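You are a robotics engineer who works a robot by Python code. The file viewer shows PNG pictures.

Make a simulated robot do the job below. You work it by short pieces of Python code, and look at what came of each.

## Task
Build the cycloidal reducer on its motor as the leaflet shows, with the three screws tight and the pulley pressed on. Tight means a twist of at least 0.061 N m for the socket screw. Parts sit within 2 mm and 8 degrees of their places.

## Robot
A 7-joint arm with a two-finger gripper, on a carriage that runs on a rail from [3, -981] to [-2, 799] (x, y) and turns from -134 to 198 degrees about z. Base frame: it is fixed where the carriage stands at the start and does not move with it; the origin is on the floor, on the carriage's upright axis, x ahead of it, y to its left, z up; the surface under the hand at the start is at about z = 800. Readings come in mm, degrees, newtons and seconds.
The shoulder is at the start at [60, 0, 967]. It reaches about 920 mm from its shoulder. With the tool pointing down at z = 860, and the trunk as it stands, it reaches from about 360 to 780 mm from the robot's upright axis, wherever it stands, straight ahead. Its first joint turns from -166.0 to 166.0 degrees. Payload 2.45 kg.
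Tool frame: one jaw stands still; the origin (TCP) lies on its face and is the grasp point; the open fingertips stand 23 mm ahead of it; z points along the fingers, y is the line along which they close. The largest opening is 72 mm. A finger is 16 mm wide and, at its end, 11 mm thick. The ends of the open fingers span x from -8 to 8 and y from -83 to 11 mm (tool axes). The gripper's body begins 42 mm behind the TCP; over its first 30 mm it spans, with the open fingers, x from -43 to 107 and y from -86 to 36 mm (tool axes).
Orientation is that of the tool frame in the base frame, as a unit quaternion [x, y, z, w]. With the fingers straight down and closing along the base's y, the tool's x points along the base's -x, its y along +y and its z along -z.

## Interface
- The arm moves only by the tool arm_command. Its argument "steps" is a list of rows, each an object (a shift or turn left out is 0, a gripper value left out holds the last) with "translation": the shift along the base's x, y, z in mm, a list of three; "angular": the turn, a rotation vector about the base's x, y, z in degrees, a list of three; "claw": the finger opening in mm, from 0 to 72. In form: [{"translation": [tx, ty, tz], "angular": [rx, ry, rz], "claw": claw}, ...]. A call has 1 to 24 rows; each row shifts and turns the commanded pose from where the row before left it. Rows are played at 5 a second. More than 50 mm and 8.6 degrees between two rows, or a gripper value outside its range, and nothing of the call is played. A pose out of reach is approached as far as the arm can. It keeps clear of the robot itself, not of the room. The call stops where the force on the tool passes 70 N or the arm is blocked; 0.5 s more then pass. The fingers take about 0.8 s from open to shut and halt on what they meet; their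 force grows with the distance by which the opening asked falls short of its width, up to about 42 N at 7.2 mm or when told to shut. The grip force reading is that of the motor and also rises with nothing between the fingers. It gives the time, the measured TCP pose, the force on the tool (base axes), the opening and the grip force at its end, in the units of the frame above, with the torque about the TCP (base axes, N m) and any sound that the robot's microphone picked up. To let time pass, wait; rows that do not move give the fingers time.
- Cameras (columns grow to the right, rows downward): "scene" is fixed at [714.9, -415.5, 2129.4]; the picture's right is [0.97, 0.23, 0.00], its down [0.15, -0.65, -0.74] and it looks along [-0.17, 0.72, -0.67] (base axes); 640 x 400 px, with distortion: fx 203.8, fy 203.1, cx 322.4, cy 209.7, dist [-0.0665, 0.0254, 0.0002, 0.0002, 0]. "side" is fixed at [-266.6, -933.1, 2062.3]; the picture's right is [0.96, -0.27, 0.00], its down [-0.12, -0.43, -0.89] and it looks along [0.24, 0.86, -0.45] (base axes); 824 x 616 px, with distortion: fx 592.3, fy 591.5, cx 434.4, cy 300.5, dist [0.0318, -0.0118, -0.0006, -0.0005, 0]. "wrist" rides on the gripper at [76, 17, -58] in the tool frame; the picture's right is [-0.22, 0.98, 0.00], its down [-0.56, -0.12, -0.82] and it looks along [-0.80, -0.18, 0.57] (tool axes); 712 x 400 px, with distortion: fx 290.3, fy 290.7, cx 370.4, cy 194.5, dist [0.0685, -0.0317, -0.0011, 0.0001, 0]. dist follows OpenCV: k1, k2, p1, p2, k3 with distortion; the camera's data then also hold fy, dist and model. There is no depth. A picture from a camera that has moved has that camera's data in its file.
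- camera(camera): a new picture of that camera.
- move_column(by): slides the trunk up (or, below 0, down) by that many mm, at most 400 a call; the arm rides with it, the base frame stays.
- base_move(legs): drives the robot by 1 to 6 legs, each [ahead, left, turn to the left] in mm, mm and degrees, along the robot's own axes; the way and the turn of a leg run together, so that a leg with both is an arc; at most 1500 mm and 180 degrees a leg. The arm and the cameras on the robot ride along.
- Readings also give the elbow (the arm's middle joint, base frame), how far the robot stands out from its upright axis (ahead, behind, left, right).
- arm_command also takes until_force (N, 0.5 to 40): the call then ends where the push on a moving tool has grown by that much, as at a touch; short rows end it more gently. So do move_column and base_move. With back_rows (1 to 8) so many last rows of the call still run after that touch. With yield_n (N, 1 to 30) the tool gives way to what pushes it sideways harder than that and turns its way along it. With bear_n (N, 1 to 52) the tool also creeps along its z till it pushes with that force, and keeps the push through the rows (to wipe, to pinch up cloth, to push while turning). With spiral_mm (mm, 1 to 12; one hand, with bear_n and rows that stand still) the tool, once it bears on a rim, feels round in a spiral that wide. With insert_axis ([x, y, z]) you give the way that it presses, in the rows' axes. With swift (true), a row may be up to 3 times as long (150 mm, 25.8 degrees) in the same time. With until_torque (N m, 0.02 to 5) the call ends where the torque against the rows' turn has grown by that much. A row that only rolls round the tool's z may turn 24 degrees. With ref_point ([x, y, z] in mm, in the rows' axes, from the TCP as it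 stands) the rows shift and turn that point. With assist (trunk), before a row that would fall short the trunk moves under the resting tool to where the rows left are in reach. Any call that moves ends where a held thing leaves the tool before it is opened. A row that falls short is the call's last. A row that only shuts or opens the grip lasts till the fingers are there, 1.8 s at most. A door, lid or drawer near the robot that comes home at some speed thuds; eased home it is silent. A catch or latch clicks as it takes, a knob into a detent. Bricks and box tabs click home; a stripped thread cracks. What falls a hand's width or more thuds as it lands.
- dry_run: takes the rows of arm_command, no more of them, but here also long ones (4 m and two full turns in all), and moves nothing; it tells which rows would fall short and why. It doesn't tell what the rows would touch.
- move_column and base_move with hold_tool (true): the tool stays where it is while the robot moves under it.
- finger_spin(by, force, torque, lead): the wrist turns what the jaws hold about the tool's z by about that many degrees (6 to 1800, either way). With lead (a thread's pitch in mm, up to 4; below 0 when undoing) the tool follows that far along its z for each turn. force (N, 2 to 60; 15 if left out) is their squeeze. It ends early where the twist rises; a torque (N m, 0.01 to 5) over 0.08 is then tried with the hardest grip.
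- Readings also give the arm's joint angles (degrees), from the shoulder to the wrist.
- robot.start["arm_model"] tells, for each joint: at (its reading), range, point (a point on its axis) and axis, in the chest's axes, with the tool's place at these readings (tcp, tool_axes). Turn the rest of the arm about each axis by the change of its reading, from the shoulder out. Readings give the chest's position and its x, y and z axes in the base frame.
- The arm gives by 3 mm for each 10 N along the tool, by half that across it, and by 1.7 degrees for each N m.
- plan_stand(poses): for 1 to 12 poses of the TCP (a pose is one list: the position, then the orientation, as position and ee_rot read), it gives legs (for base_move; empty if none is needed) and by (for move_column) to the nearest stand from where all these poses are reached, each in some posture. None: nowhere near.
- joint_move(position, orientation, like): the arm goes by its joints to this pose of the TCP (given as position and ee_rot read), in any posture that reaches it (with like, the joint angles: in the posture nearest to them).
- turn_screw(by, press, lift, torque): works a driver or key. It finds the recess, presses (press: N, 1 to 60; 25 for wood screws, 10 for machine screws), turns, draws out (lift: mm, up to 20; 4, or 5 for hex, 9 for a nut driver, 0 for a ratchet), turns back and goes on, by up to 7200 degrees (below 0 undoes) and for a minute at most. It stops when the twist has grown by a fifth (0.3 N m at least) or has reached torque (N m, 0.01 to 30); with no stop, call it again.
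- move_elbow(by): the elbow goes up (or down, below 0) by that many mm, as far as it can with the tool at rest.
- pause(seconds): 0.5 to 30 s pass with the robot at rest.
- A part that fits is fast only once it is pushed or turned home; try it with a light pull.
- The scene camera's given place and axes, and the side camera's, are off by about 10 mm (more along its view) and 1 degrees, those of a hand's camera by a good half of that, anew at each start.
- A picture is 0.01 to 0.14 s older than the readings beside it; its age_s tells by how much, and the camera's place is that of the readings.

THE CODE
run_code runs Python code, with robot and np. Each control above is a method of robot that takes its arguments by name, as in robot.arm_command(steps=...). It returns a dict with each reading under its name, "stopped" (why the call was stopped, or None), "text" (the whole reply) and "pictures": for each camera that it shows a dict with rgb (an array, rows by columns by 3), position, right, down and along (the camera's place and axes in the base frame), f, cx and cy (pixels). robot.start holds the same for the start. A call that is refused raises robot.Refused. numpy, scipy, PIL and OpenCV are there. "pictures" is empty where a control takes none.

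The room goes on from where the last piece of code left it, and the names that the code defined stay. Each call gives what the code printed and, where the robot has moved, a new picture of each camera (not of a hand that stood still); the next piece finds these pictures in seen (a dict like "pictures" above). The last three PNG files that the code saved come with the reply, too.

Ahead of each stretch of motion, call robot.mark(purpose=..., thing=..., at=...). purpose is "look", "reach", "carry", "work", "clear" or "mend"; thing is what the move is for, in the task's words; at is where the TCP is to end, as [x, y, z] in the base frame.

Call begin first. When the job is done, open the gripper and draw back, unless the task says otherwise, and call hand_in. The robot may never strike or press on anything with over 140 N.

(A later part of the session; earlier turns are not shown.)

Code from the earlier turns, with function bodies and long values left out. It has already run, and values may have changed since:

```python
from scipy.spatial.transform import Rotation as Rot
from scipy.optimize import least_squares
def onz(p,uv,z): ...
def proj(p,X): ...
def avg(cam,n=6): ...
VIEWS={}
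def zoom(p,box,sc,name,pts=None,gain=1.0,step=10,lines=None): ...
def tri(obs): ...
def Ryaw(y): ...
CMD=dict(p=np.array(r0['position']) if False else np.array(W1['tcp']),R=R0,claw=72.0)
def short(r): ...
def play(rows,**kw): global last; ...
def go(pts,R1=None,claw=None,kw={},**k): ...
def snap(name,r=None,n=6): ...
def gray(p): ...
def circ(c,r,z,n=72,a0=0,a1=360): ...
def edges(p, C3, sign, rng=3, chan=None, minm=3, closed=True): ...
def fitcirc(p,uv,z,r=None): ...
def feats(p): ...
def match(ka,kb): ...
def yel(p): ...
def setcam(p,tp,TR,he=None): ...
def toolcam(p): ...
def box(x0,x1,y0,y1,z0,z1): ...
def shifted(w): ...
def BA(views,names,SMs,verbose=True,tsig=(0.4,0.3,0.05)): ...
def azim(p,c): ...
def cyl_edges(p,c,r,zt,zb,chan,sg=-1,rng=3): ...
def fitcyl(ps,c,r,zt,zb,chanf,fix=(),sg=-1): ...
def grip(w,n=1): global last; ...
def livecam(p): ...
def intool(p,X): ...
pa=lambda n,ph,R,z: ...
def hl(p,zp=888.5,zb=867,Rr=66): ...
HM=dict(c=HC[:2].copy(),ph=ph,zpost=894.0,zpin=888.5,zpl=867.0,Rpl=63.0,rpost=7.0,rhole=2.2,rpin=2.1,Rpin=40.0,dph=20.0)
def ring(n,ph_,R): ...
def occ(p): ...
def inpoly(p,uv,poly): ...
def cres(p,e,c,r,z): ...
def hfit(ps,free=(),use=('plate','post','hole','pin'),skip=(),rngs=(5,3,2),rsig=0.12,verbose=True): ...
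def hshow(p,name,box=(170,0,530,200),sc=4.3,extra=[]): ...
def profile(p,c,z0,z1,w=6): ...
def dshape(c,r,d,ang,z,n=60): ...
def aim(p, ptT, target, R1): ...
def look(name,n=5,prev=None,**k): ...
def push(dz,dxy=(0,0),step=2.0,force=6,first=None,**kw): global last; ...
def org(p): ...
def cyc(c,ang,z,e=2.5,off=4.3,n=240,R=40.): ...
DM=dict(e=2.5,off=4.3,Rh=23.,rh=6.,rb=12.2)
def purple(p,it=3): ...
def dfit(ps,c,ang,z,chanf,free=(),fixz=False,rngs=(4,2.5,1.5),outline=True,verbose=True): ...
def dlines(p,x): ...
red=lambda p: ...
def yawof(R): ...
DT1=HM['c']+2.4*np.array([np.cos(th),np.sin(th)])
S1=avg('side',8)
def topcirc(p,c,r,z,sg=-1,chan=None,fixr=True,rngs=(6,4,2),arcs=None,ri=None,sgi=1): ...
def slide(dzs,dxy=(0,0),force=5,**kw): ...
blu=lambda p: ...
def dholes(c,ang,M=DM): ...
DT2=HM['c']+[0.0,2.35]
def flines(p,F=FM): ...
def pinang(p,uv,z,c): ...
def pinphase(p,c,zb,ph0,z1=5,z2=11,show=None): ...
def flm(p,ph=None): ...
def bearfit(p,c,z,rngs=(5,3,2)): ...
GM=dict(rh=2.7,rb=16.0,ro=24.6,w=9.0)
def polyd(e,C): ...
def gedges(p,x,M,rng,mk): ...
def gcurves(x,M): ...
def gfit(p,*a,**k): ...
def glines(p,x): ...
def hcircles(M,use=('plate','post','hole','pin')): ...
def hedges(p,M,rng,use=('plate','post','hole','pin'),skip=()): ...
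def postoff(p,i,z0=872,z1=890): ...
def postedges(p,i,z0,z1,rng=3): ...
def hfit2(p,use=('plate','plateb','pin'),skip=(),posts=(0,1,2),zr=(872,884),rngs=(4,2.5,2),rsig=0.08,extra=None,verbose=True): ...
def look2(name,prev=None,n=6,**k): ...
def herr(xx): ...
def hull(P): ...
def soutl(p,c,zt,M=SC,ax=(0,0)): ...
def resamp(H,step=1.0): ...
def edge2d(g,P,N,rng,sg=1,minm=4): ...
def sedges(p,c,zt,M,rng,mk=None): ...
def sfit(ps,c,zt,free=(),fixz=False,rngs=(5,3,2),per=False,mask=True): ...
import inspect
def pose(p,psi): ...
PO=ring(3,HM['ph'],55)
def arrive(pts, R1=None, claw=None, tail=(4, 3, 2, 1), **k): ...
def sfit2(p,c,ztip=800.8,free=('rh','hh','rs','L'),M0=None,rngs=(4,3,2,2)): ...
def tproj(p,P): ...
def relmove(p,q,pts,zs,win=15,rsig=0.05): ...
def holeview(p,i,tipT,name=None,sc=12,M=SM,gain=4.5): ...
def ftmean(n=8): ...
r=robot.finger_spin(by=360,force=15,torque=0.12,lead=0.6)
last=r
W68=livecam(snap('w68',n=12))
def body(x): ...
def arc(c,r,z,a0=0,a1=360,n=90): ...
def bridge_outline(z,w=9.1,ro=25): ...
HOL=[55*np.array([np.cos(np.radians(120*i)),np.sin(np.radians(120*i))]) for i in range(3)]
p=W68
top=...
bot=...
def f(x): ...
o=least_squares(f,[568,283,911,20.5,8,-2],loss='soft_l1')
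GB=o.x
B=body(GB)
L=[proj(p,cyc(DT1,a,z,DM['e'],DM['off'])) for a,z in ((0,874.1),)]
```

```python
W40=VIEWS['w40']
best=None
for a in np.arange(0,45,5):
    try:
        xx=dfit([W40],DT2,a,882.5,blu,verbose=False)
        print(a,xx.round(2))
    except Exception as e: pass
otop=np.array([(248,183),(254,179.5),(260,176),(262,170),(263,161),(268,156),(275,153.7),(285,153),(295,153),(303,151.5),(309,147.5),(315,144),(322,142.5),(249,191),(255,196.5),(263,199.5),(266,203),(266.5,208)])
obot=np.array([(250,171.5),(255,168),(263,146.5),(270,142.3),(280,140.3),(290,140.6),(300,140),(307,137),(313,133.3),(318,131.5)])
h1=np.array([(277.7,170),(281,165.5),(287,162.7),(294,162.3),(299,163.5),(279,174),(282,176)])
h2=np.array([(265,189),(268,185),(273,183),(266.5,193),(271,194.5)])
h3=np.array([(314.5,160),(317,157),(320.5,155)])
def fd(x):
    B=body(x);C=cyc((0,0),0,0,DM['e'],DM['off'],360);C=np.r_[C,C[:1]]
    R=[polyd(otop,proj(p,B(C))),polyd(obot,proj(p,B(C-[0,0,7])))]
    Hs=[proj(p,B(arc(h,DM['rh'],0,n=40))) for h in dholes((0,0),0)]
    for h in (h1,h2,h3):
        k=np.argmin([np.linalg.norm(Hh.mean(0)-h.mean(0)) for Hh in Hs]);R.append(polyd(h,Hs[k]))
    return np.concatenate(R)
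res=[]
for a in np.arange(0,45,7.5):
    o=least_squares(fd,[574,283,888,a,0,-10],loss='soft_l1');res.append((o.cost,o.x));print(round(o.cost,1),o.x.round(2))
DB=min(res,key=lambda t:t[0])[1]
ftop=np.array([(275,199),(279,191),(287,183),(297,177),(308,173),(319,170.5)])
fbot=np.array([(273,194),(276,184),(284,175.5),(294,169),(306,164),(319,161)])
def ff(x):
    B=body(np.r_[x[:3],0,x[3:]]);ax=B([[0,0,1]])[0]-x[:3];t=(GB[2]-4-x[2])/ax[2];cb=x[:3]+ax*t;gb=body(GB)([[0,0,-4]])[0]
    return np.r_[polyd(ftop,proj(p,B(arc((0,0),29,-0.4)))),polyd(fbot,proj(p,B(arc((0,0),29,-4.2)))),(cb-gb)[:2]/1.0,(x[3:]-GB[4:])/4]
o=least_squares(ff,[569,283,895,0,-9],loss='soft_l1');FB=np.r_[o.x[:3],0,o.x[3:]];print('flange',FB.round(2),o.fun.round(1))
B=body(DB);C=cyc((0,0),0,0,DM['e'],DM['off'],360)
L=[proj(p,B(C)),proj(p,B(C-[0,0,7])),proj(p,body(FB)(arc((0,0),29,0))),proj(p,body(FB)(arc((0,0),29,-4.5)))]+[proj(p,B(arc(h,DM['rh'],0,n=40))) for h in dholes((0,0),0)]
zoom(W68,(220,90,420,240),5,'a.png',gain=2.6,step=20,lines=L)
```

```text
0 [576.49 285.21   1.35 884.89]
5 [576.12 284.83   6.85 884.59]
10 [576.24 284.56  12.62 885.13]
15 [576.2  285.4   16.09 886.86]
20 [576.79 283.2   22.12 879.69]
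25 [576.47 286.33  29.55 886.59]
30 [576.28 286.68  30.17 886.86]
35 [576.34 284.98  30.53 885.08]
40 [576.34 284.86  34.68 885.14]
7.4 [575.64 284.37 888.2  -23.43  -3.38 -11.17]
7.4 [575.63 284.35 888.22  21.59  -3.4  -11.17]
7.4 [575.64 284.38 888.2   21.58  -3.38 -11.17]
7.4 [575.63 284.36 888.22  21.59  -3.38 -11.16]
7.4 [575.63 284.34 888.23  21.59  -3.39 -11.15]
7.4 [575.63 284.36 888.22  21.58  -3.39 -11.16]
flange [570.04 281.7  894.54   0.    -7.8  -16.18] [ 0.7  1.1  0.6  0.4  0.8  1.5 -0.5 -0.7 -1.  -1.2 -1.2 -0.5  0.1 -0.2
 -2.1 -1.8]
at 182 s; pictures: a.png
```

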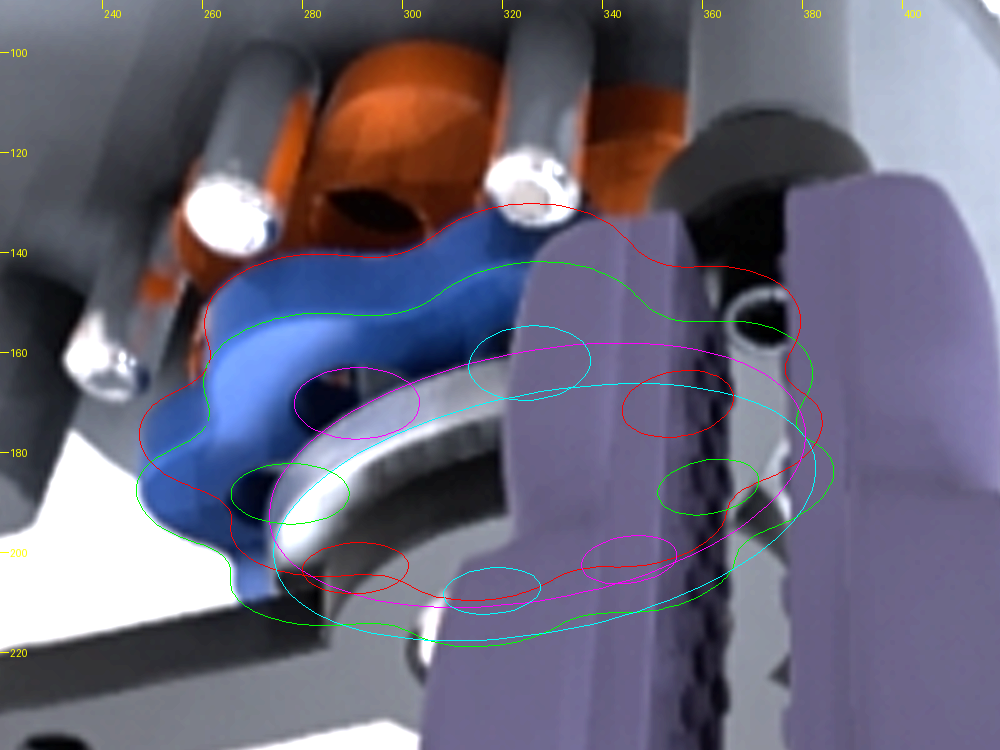

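```python
print([k for k in r.keys()])
robot.mark(purpose='mend',thing='bridge',at=[585.0,265.0,965.0])
d=CMD['R'].apply([0,1.2,0])
r=play([dict(claw=18.0),dict(translation=[float(d[0]),float(d[1]),2.0]),dict(translation=[0,0,8.0]),dict(translation=[0,0,14.0]),dict(translation=[0,0,10.0])])
print(r['text'])
CMD['p']=CMD['p']+[d[0],d[1],34];CMD['claw']=18
W69=livecam(snap('w69',n=10))
setcam(W69,np.array(r['position']),Rot.from_quat(r['ee_rot']));W69['cmd']=(W69['tp'].copy(),W69['TR'])
hfit2(W69,rngs=(8,5,3,2),rsig=0.3,posts=(0,2))
L=[proj(W69,body(GB)(bridge_outline(0)))]
zoom(W69,(200,0,460,220),4,'a.png',gain=2.2,step=20,lines=L)
```

```text
['stopped', 'text', 'time', 'position', 'ee_rot', 'contact_force', 'torque', 'width', 'gripper_force', 'joint angles', 'elbow', 'trunk travel left (down, up)', 'robot x, y, heading', 'stands out', 'chest position', 'chest axes', 'fingers rolled', 'strokes', 'pictures']
time: 184.1
position: [554.7, 223.8, 967.0]
ee_rot: [0.843, -0.537, 0.006, 0.006]
contact_force: [-0.2, 0.9, -0.3]
torque: [-0.04, 0.01, -0.01]
width: 17.8
gripper_force: 0.0
joint angles: [-60.7, 77.5, -104.6, 95.7, 29.5, 127.9, 161.0]
elbow: [286.8, 391.6, 1069.6]
joints allow a turn about the tool's z of: [40.0, -360.0]
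trunk travel left (down, up): [-450.0, 140.0]
robot x, y, heading: [2.0, 70.3, -0.2]
stands out: [635.0, 228.0, 943.0, 1257.0]
chest position: [0.8, 65.4, 970.2]
chest axes: [[1.0, 0.0006, 0.0], [-0.0006, 1.0, 0.0], [0.0, 0.0, 1.0]]
dev [-0.61  0.21 -0.13 -0.16 -0.3  -0.26] sd [0.22 0.26 0.27] plate:69/0.15 pin0:10/0.63 pin6:11/0.48 pin8:14/1.09 plateb:58/0.21 posts [-0.28 -0.17 -0.42 -0.28]
at 184 s; pictures: scene, wrist, side, a.png
```

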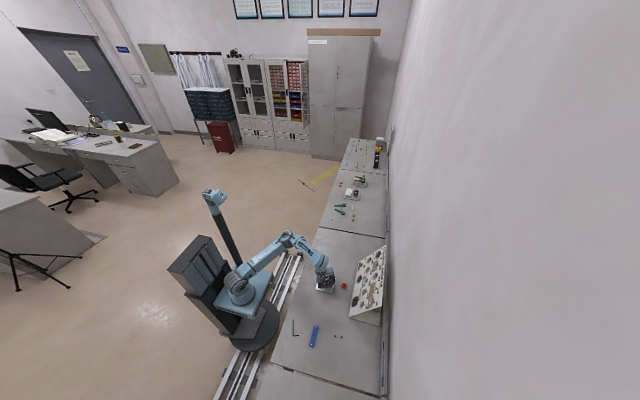

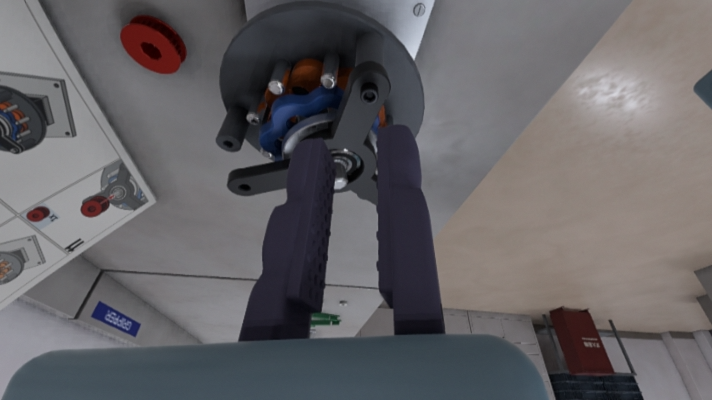

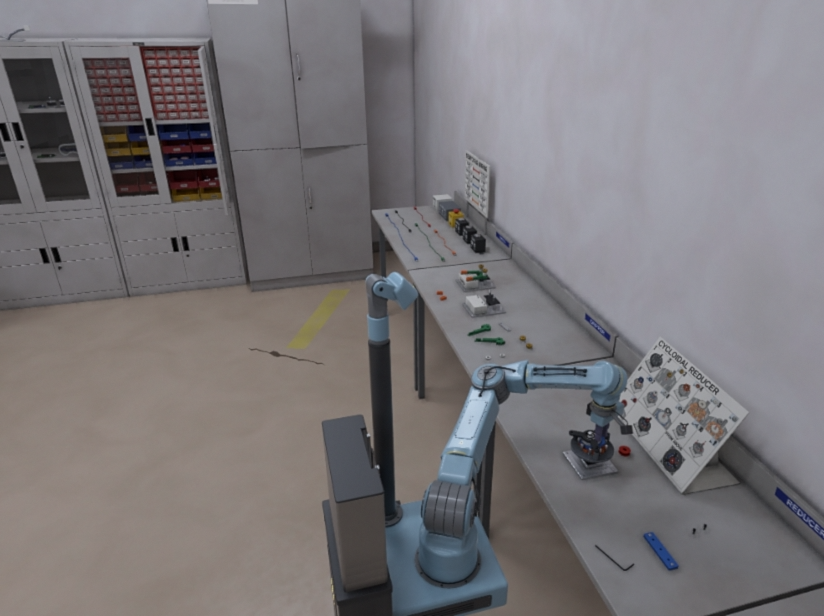

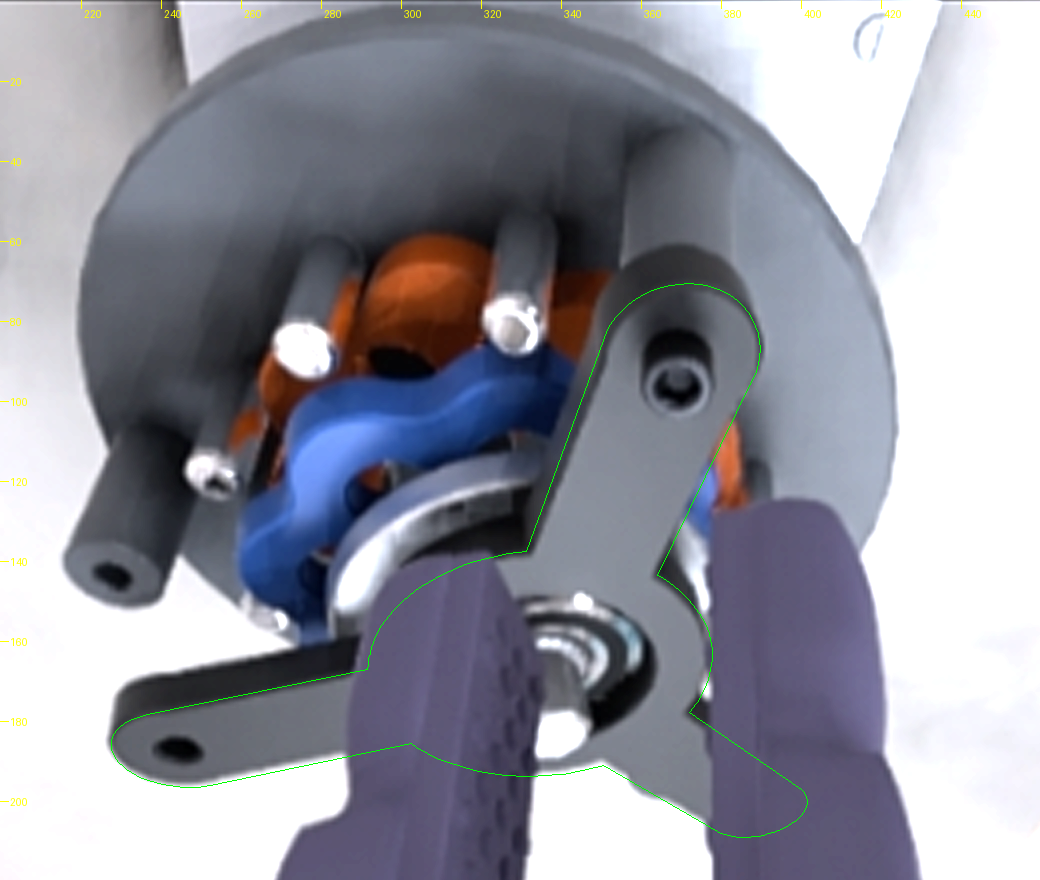

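```python
R1=Ryaw(200);ty=R1.apply([0,1,0])[:2]
go([np.r_[np.array([617,296.])+ty*24,962]],R1,claw=56)
print(last['joint angles'],last['elbow'],last['ee_rot'])
W70=livecam(snap('w70',n=10))
hfit2(W70,rngs=(8,5,3,2),rsig=0.2,posts=(0,1,2))
L=[proj(W70,body(GB)(bridge_outline(0))),proj(W70,body(DB)(cyc((0,0),0,0,DM['e'],DM['off'],360)))]
zoom(W70,(190,0,450,220),4,'a.png',gain=2.2,step=20,lines=L)
```

```text
13 rows t187.0 pos [623.9, 272.0, 961.7] F [0.5, -0.1, 0.6] T [0.0, 0.0, 0.01] w 56.1 gf 0.1 stop None
[-54.4, 65.6, -82.4, 75.3, 29.7, 108.5, 106.3] [306.3, 345.2, 1130.6] [0.985, 0.172, 0.0, 0.001]
dev [-0.62 -1.51  0.03  0.03 -0.01 -0.3 ] sd [0.24 0.16 0.19] plate:83/0.12 pin0:5/0.68 pin1:11/0.48 pin2:14/0.58 pin3:6/1.05 pin4:6/1.25 pin6:5/0.38 pin7:14/0.48 plateb:41/0.15 posts [ 0.    0.1  -0.17 -0.23 -0.09]
at 187 s; pictures: scene, wrist, side, a.png
```

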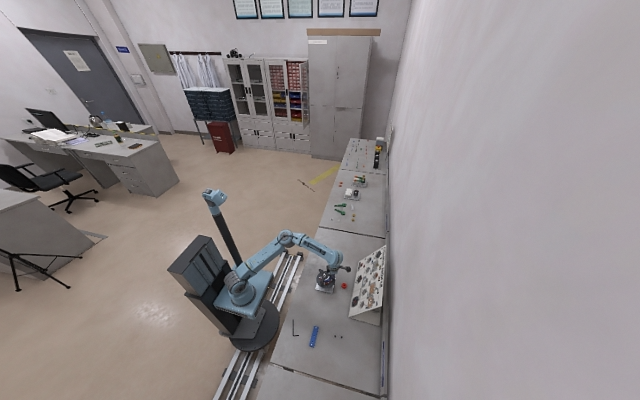

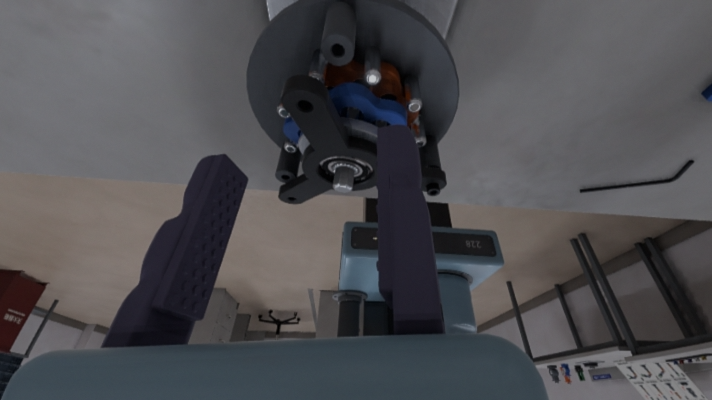

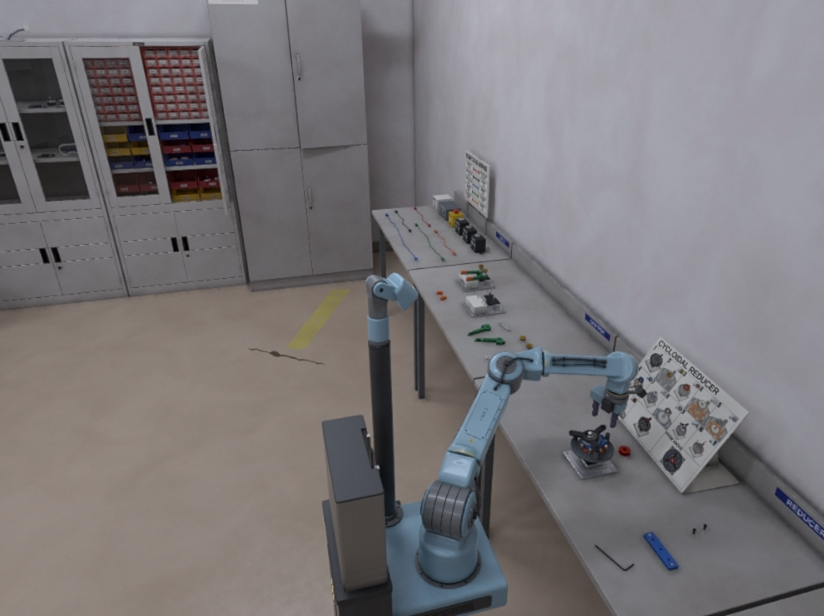

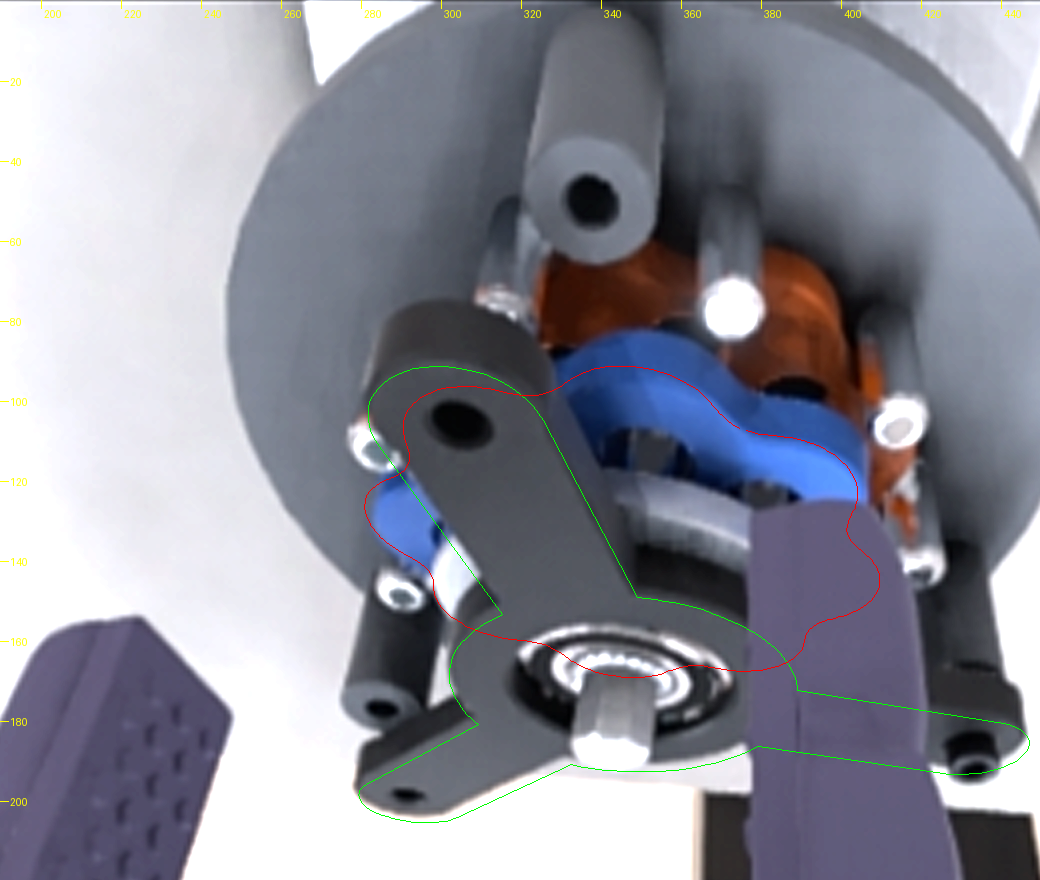

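```python
zoom(W70,(265,130,385,215),9,'a.png',gain=3,step=5)
zoom(W70,(270,60,450,205),6,'b.png',gain=2.6,step=10)
zoom(W69,(300,130,390,210),10,'c.png',gain=2.2,step=5)
```

```text
at 187 s; pictures: a.png, b.png, c.png
```

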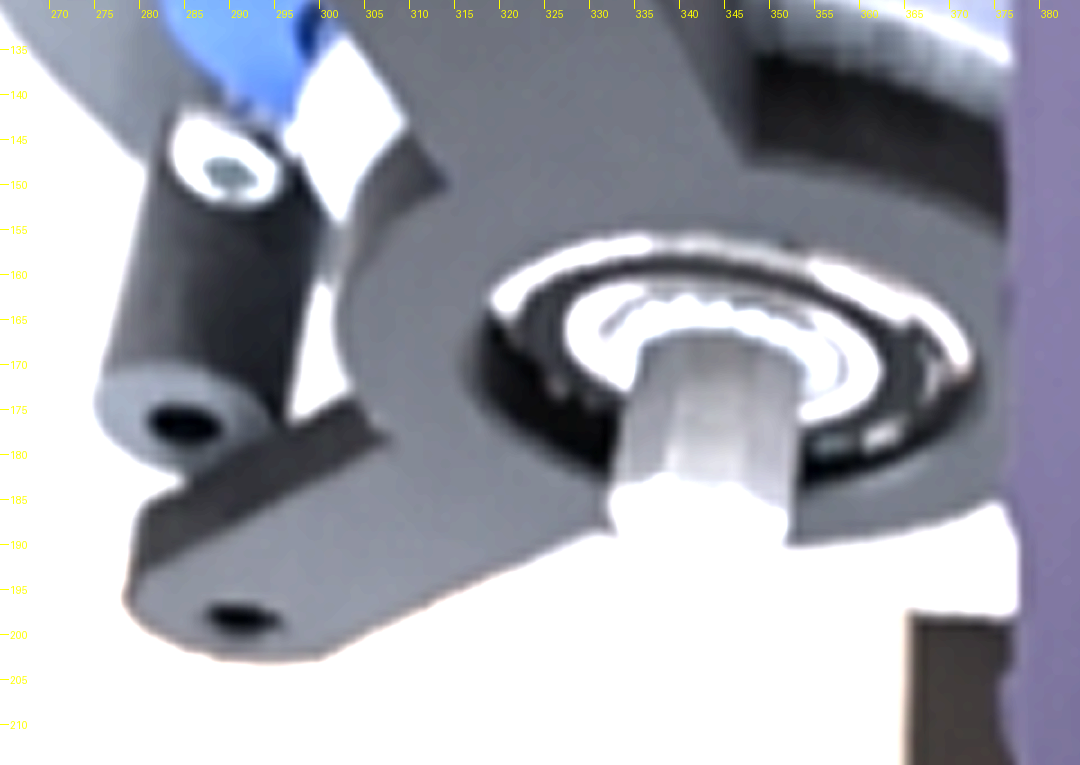

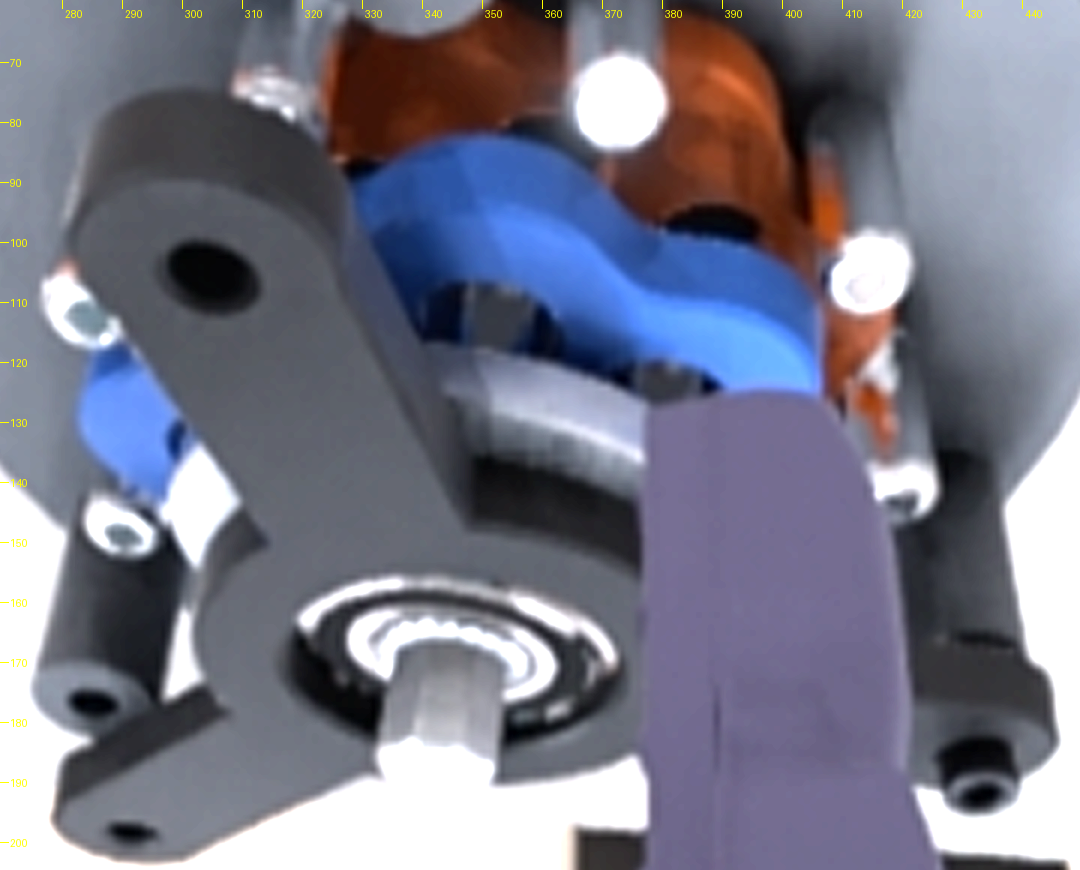

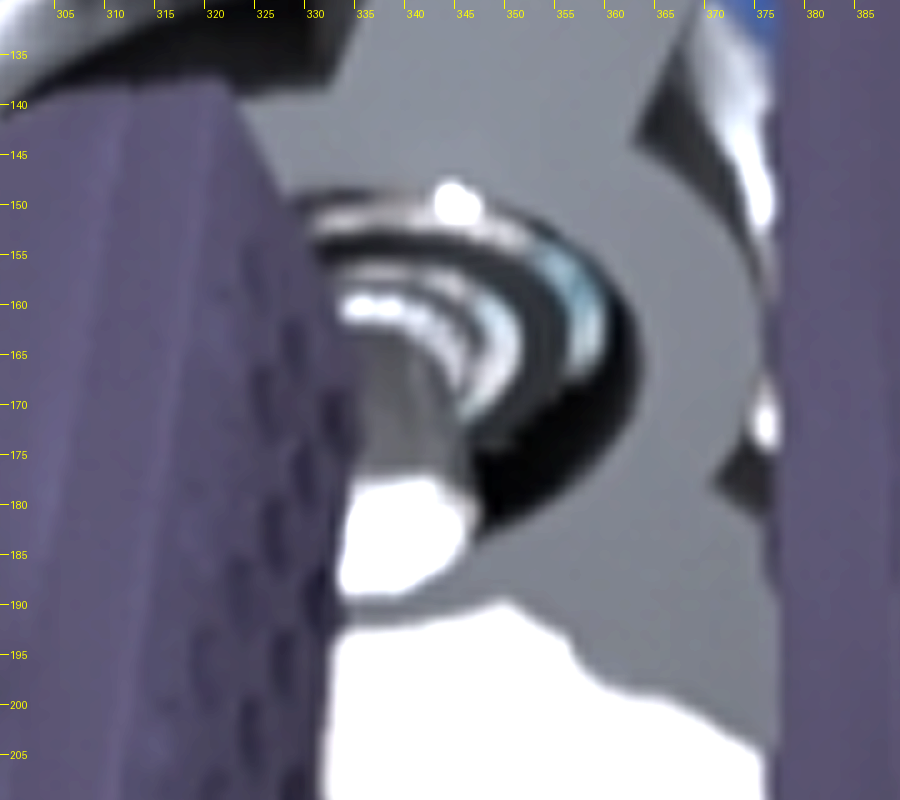

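```python
print('hole0',tri([(W68,(231,239.2)),(W69,(244,186.3)),(W70,(305,105.5))]))
print('socket',tri([(W68,(372,153.5)),(W69,(368.7,96)),(W70,(433.2,191.7))]))
print('shaft top',tri([(W69,(339,183)),(W70,(342,187.8))]))
print('shaft foot',tri([(W69,(338.5,166.5)),(W70,(344.3,169))]))
top70=np.array([(282,100),(287,93),(297,89.3),(310,91),(320,97),(335,123),(346,147),(360,149),(372,153.5),(313.5,150),(303,160),(307.5,178),(293,185.5),(279.5,193),(283,201),(295,203),(315,195.5),(331,188.5),(360,189.5),(372,187),(300,133),(290,117.5),(445,183),(440,187.5)])
def f(x):
    B=body(x);O=B(bridge_outline(-0.4,8.8,24.7));R=[polyd(top[:-1],proj(W68,O)),polyd(bot,proj(W68,B(bridge_outline(-7.6)))),polyd(top70,proj(W70,O))]
    for q,i,uv in ((W68,0,(231,239.2)),(W69,0,(244,186.3)),(W70,0,(305,105.5)),(W70,1,(291.5,198))): R.append((proj(q,B([[*HOL[i],-0.5]]))[0]-uv)*2)
    return np.concatenate(R)
o=least_squares(f,GB,loss='soft_l1');GB=o.x;print(GB.round(2),np.round(o.fun,1))
B=body(GB);print('holes',B([[*h,0] for h in HOL]).round(1))
U=B(bridge_outline(-8));U=np.concatenate([np.linspace(a,b,20) for a,b in zip(U[:-1],U[1:])]);dd=np.linalg.norm(U[:,:2]-PO[1],axis=1);print('arm1 lower edge nearest post1',U[dd.argmin()].round(1),dd.min().round(2))
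otop70=np.array([(337,96),(347,93.5),(357,95),(366,100),(374,106.5),(384,109.5),(395,112),(403,118),(283,125),(284,134),(290,141)])
obot70=np.array([(331,88),(340,83),(350,81.7),(360,84),(368,90),(375,96),(385,98.5),(396,100.5),(404,105)])
def fd2(x):
    B=body(x);C=cyc((0,0),0,0,DM['e'],DM['off'],360);C=np.r_[C,C[:1]]
    return np.r_[fd(x),polyd(otop70,proj(W70,B(C))),polyd(obot70,proj(W70,B(C-[0,0,7])))]
p=W68;o=least_squares(fd2,DB,loss='soft_l1');DB=o.x;print('disc',DB.round(2),np.median(np.abs(o.fun)).round(2))
C=cyc((0,0),0,0,DM['e'],DM['off'],720)
for i,pn in enumerate(ring(9,HM['ph']+HM['dph'],40)):
    Cb=body(DB)(C-[0,0,7]);dd=np.linalg.norm(Cb[:,:2]-pn,axis=1);print(i,pn.round(1),'gap %.1f z %.1f'%(dd.min()-4,Cb[dd.argmin(),2]))
```

```text
hole0 (array([618.10587141, 302.14851938, 915.5014127 ]), [array([-0.4, -0.5]), array([0.1, 0.2]), array([-0.2,  0.4])])
socket (array([558.34693277, 229.01069656, 910.1726491 ]), [array([ 0.8, -0.4]), array([-1. , -0.2]), array([-0.3,  0.3])])
shaft top (array([563.97712043, 284.88849958, 916.45649887]), [array([-0.1, -0.3]), array([-0.2,  0.2])])
shaft foot (array([565.38683114, 284.55442209, 903.96976294]), [array([-0.3, -0.7]), array([-0.5,  0.6])])
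[566.91 283.99 907.09  19.7    1.07  -9.43] [ 0.9 -0.2  0.1  0.5  0.2  0.2  0.   0.5 -0.4 -0.   0.7  2.   2.1  1.4
  0.9 -0.5 -0.7 -1.4 -0.3  0.9  0.8  0.3  0.4  1.4  2.2  1.5  1.1 -0.5
 -0.3 -0.1  0.1  0.3  0.1  0.3 -0.5 -0.7 -0.5 -0.3  1.1 -0.4 -0.1 -0.2
 -0.1  0.2 -1.3 -1.   0.1  0.1  0.2  0.1  0.  -0.5 -1.3 -0.4 -0.6  0.8
 -0.1 -0.7  0.7  0.8 -1.9  0.7 -0.7 -0.2]
holes [[618.  302.5 915.9]
 [525.5 319.6 900.9]
 [557.3 229.9 904.5]]
arm1 lower edge nearest post1 [540.1 320.2 895.2] 2.75
disc [575.24 283.45 889.39 -23.04  -2.73 -10.44] 0.5
0 [611.4 301. ] gap 1.0 z 887.2
1 [590.3 318.4] gap 0.6 z 882.9
2 [562.9 318.3] gap 0.9 z 879.0
3 [542.1 300.6] gap 1.1 z 876.2
4 [537.5 273.6] gap 0.8 z 876.4
5 [551.3 250. ] gap 0.4 z 879.6
6 [577.1 240.8] gap 0.5 z 884.4
7 [602.7 250.3] gap 0.8 z 888.3
8 [616.3 274.1] gap 1.1 z 889.4
at 187 s; pictures: none, as the robot has not moved
```

```python
ring70o=np.array([(323,167.5),(325,163),(331,159.5),(341,158),(352,160),(362,164),(367.3,170),(366.5,174)])      # outer edge of the seal
ring70i=np.array([(327.5,167),(329,163),(335,160.8),(342,160.3),(351,162),(358,165.5),(362,170.5),(360,174.5),(355,176.2),(331,171.5)]) # inner edge of the seal
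ring69o=np.array([(333,153.3),(341,153),(349,155),(354,158.5),(356.5,163)])
ring69i=np.array([(334,155.7),(341,155.8),(347,157.8),(351,162),(351.3,167),(348,171)])
ftop70=np.array([(343,122.5),(353,124),(365,127.5),(376,132.5),(298,142),(298.5,149)])
fbot70=np.array([(343,116.5),(353,118.3),(365,121.5),(375,126)])
def ff(x):
    B=body(np.r_[x[:3],0,x[3:5]]);zb=x[5]
    R=[polyd(ftop,proj(W68,B(arc((0,0),29,-0.4)))),polyd(fbot,proj(W68,B(arc((0,0),29,-4.2)))),polyd(ftop70,proj(W70,B(arc((0,0),29,-0.4)))),polyd(fbot70,proj(W70,B(arc((0,0),29,-4.2))))]
    for q,e,r_ in ((W70,ring70o,13.27),(W70,ring70i,10.24),(W69,ring69o,13.27),(W69,ring69i,10.24)): R.append(polyd(e,proj(q,B(arc((0,0),r_,zb)))))
    R+=[(proj(W69,B([[0,0,zb+13.3]]))[0]-(339,183)),(proj(W70,B([[0,0,zb+13.3]]))[0]-(342,187.8)),[(zb-9.2)*1]]
    return np.concatenate(R)
o=least_squares(ff,[569,283,895,0,-12,9.2],loss='soft_l1');FB=np.r_[o.x[:3],0,o.x[3:5]];print('flange',o.x.round(2),o.fun.round(1))
B=body(FB);zb=o.x[5]
print('shaft top',B([[0,0,zb+13.3]]).round(1),'foot',B([[0,0,zb]]).round(1),'tips centre',B([[0,0,-22.2]]).round(1))
print(B([[23*np.cos(a),23*np.sin(a),-22.2] for a in np.radians(np.arange(8)*45.)]).round(1))
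L=[proj(W70,B(arc((0,0),29,0))),proj(W70,B(arc((0,0),29,-4.5))),proj(W70,B(arc((0,0),16,zb))),proj(W70,B(arc((0,0),5.75,zb+13.3)))]
for a in np.radians([-45,0,45]):
    c=23*np.array([np.cos(a),np.sin(a)]);L+=[proj(W70,B(arc(c,3,-22.2))),proj(W70,B([[*c,-22.2],[*c,-4.5]]))]
zoom(W70,(270,60,450,205),6,'b.png',gain=3.2,step=10,lines=L)
```

```text
flange [569.89 283.23 895.22  -4.48 -13.05  10.41] [ 0.7  1.6  1.5  1.4  1.7  2.  -1.  -0.8 -0.6 -0.8 -0.8 -0.5 -0.9 -0.8
 -0.6 -0.2 -0.  -1.  -0.5 -0.1 -0.1  0.3  0.5  2.   1.3  0.3  0.4 -0.1
 -0.2  0.1  0.2  0.   0.1 -0.1 -0.1  0.1  0.1  0.1  0.4  0.2  0.7  0.5
  0.6  0.5 -0.1 -0.2 -0.2 -0.1  0.  -0.4 -0.3 -1.4  2.2 -0.6  2.2  1.2]
shaft top [[564.5 285.1 918.2]] foot [[567.5 284.  905.3]] tips centre [[574.9 281.5 873.7]]
[[597.3 281.7 878.9]
 [590.9 297.9 876.1]
 [575.1 304.4 871.9]
 [559.2 297.6 868.7]
 [552.5 281.3 868.5]
 [558.9 265.1 871.3]
 [574.7 258.6 875.4]
 [590.6 265.4 878.6]]
at 187 s; pictures: b.png
```

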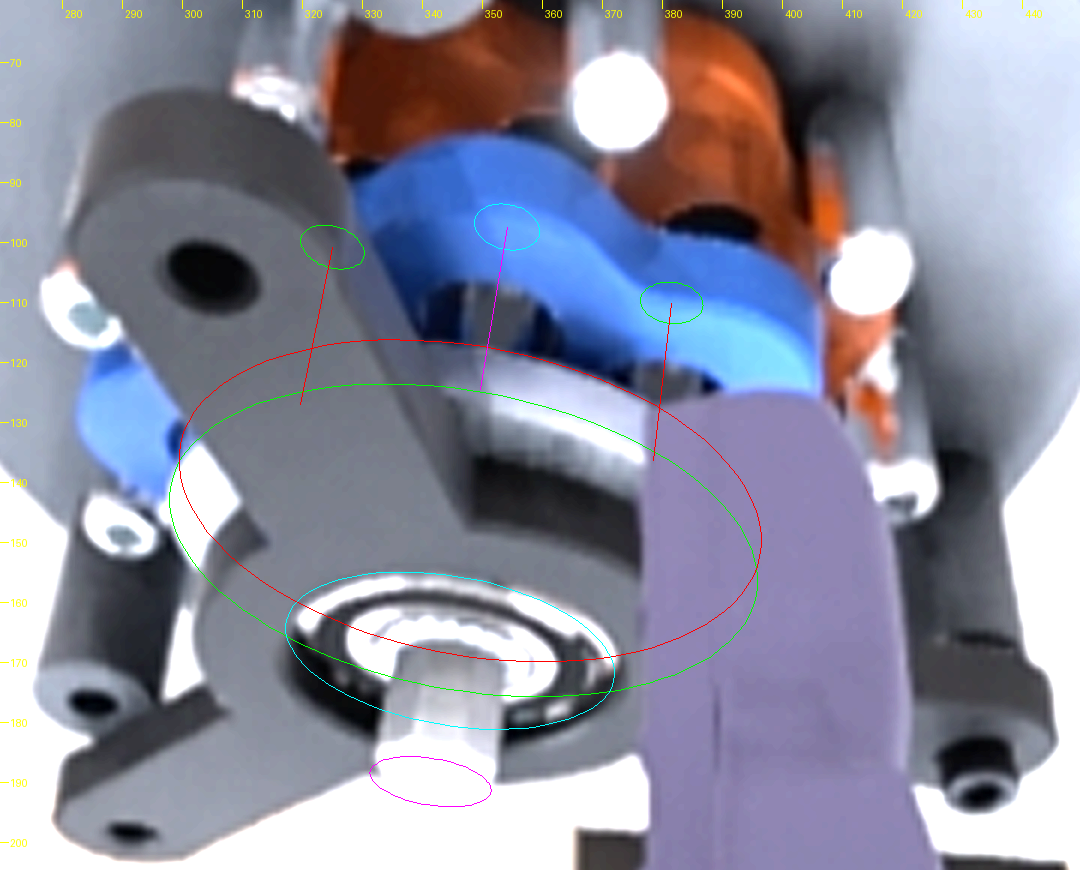

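```python
u=np.array([np.cos(np.radians(161)),np.sin(np.radians(161))])
c=np.array([564.3,285.0])+10.0*u
robot.mark(purpose='mend',thing='output flange',at=[float(c[0]),float(c[1]),931.7])
CMD['rv']=np.array([0,0,231.0])
arrive([np.r_[c+[8,0],964],np.r_[c,944.5]],Ryaw(71),claw=70,amax=8.5,smooth=15,tail=(3,2,1))
print(last['joint angles'],last['elbow'],last['ee_rot'])
W71=livecam(snap('w71',n=10))
hfit2(W71,rngs=(8,5,3,2),rsig=0.2,posts=(0,1,2))
B=body(FB)
L=[proj(W71,body(GB)(bridge_outline(0))),proj(W71,body(DB)(cyc((0,0),0,0,DM['e'],DM['off'],360))),proj(W71,B(arc((0,0),5.75,zb+13.3)))]
zoom(W71,(140,0,480,220),3.2,'a.png',gain=2.2,step=20,lines=L)
print(intool(W71,B([[0,0,zb+13.3]])))
```

```text
32 rows t194.0 pos [553.4, 289.4, 943.0] F [-0.5, -0.1, -1.0] T [-0.03, 0.0, 0.03] w 69.9 gf 0.1 stop None
[-37.4, 35.0, -19.8, 92.1, -4.1, 65.3, -75.5] [277.9, 214.7, 1282.3] [-0.579, 0.815, 0.001, -0.004]
dev [-2.39  0.67 -0.75  0.19  0.13 -0.14] sd [0.26 0.34 0.16] plate:50/0.13 pin3:6/1.23 pin6:5/0.80 pin7:9/0.65 posts [-0.12 -0.15]
[[ -0.24686188 -12.75883907  25.46060515]]
at 194 s; pictures: scene, wrist, side, a.png
```

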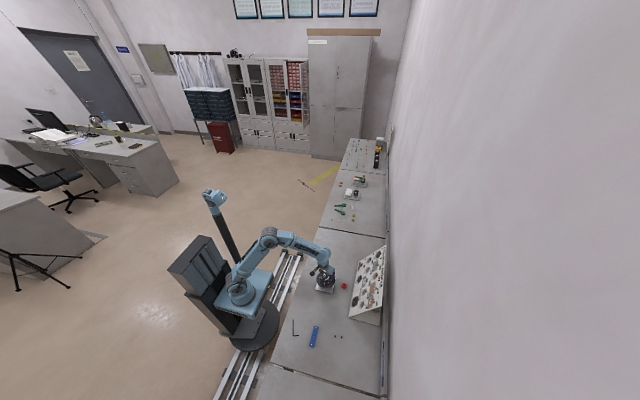

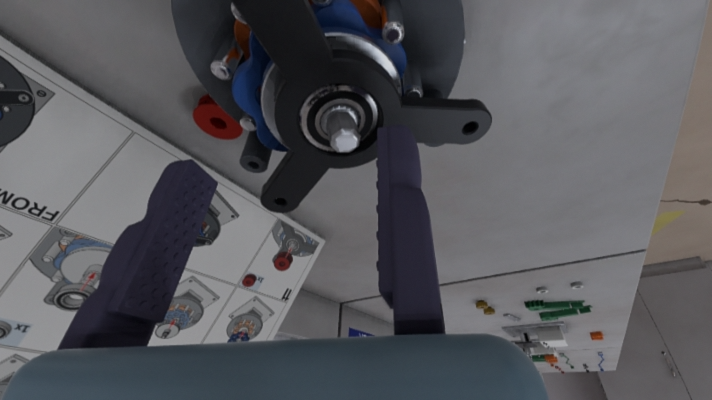

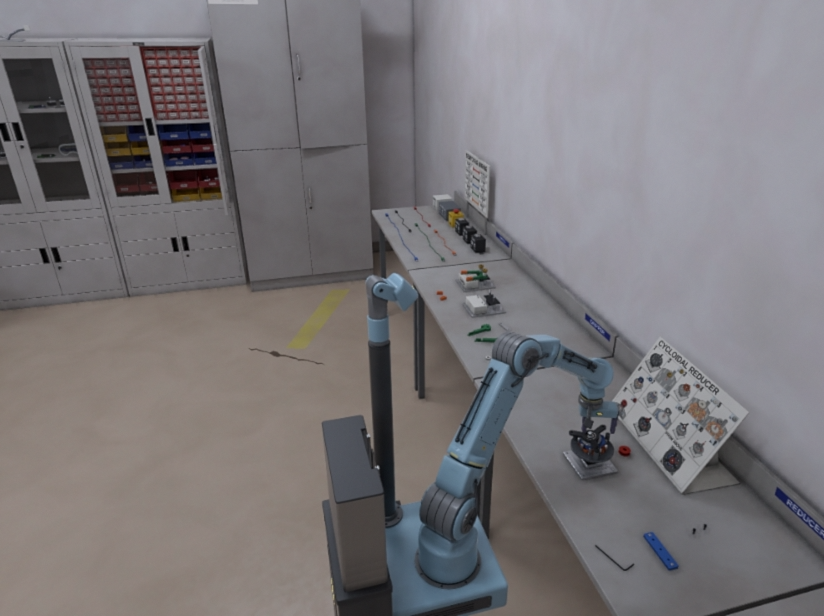

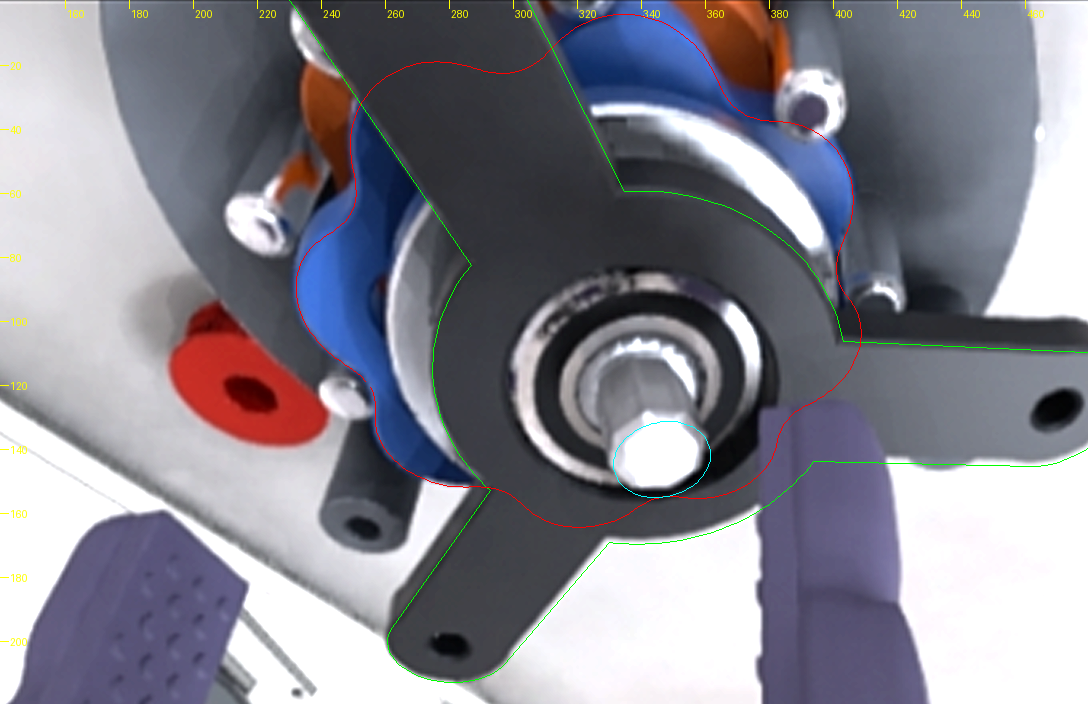

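```python
robot.mark(purpose='mend',thing='output flange',at=[570.5,282.9,931.7])
def seg(d,dz): return dict(translation=[float(-u[0]*d),float(-u[1]*d),float(dz)])
rows=[seg(0.5,-4),seg(1,-4.5),seg(2,-3.2),seg(3,0),seg(3,0),seg(2.5,-0.2),seg(2.5,-0.3),seg(2,-0.3)]
r=play(rows,until_force=5);print(short(r))
if not r['stopped']: CMD['p']=CMD['p']+np.sum([q['translation'] for q in rows],0)
else: CMD['p']=np.array(r['position'])
print([l for l in r['text'].split('\n') if 'sound' in l or 'heard' in l])
W72=livecam(snap('w72',n=10));setcam(W72,CMD['p']+[-1.5,0.5,0],CMD['R'])
hfit2(W72,rngs=(8,5,3,2),rsig=0.15,posts=(0,1))
G0=np.r_[HM['c'],902.4,HM['ph'],0,0]
L=[proj(W72,body(G0)(bridge_outline(0)))]
zoom(W72,(160,0,500,240),3.2,'a.png',gain=2.2,step=20,lines=L)
```

```text
t195.9 pos [569.2, 281.9, 931.6] F [0.4, 0.1, -0.8] T [0.0, 0.02, 0.0] w 69.9 gf 0.1 stop None
[]
dev [-2.06  1.07 -0.27  0.1   0.16 -0.12] sd [0.17 0.19 0.1 ] plate:49/0.13 pin3:7/0.78 pin4:10/0.82 posts [-0.23 -0.24  0.05]
at 196 s; pictures: scene, wrist, side, a.png
```

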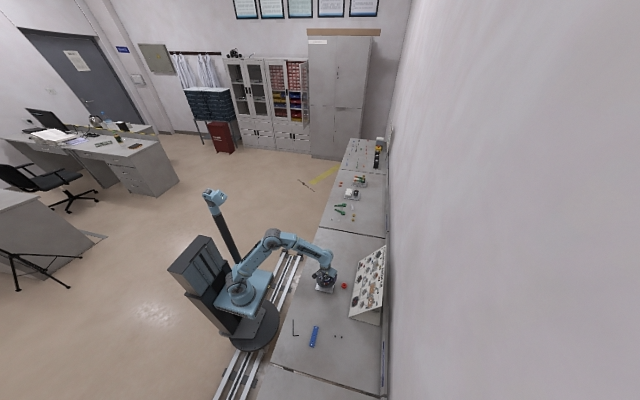

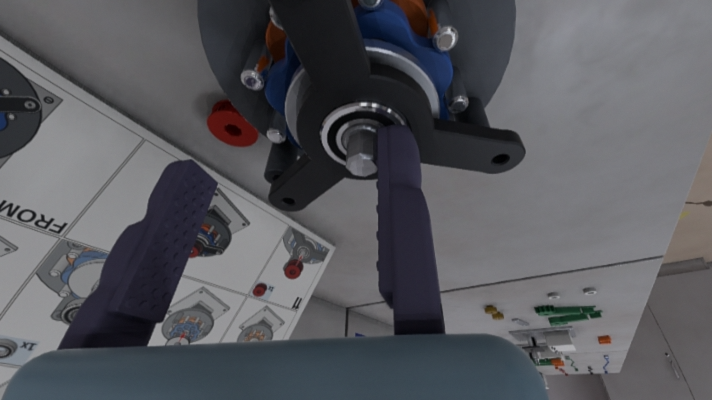

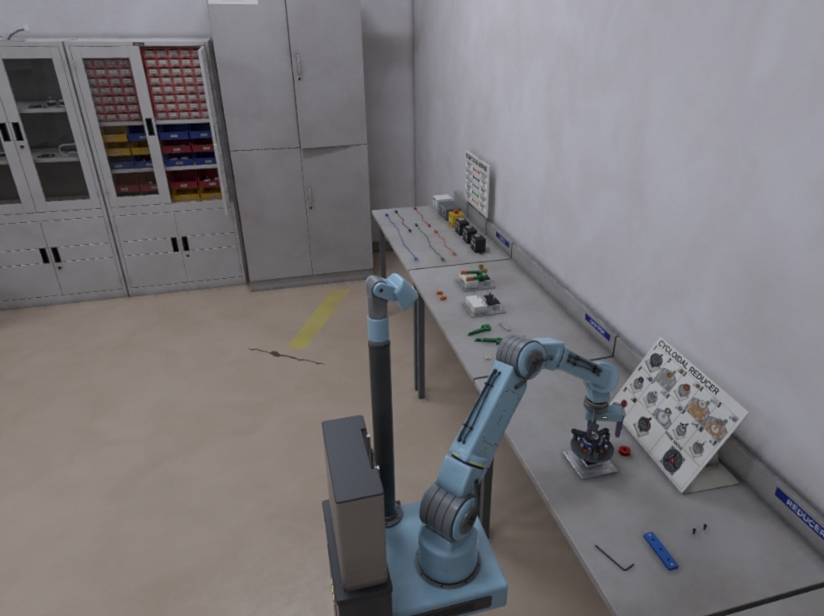

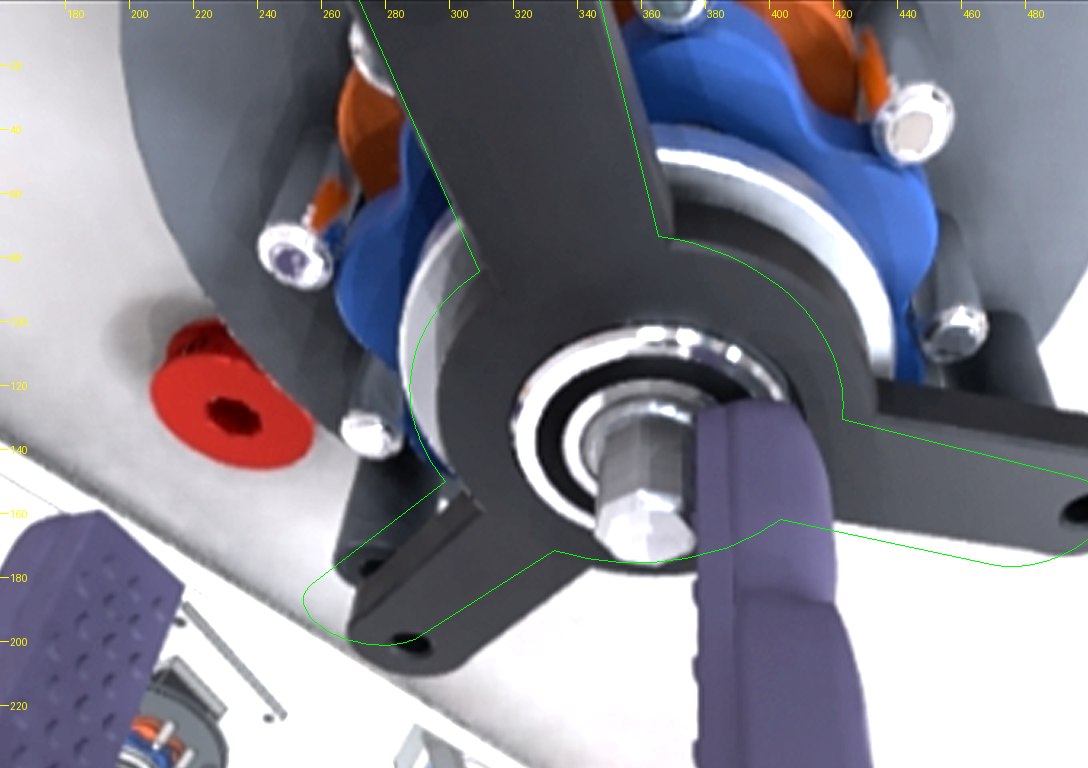

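```python
p=W72
print('tp',p['tp'].round(2))
for z in (914.7,915.7,916.5): print(z,'shaft top',onz(p,(361.5,164),z).round(1))
topP=np.array([(269,196),(273,206),(288,210),(303,208),(322,194),(343,177.5),(310,159.5),(290,176),(297,130),(303,104),(316,92),(369,76),(385,79),(410,97),(427,120),(433,129),(470,136.5),(500,143),(430,163.5),(470,169),(498,173),(355,20),(362,48),(284,25),(298,60)])
def f(x):
    B=body(x);O=B(bridge_outline(-0.4,8.8,24.7))
    return np.r_[polyd(topP,proj(p,O)),(proj(p,B([[*HOL[0],-0.5]]))[0]-(288.5,200.5))*2,(proj(p,B([[*HOL[1],-0.5]]))[0]-(501,159))*1,(B([[*HOL[2],-4]])[0][:2]-PO[2])*2]
o=least_squares(f,[574,282,904,13,0,-3],loss='soft_l1');print(o.x.round(2),o.fun.round(1));print(body(o.x)([[*h,0] for h in HOL]).round(1))
zoom(p,(250,90,540,230),4,'a.png',gain=2.5,step=20,lines=[proj(p,body(o.x)(bridge_outline(0)))])
```

```text
tp [568.38 283.95 931.73]
914.7 shaft top [576.5 284.5 914.7]
915.7 shaft top [575.9 283.5 915.7]
916.5 shaft top [575.3 282.7 916.5]
[573.31 282.02 905.81  14.61  -0.01  -1.28] [ 0.  -0.9  0.2 -0.2 -0.1  0.8  0.6 -0.3 -0.  -1.5 -0.2  1.3  0.4  6.5
  5.6  0.5 -0.2  1.3  1.3  1.7 -0.3 -2.5 -0.6  1.8 -1.9 -1.  -0.2 -2.3
  0.2  1.   0. ]
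[[626.5 295.9 907. ]
 [534.7 321.2 904.9]
 [558.7 229.  905.5]]
at 196 s; pictures: a.png
```

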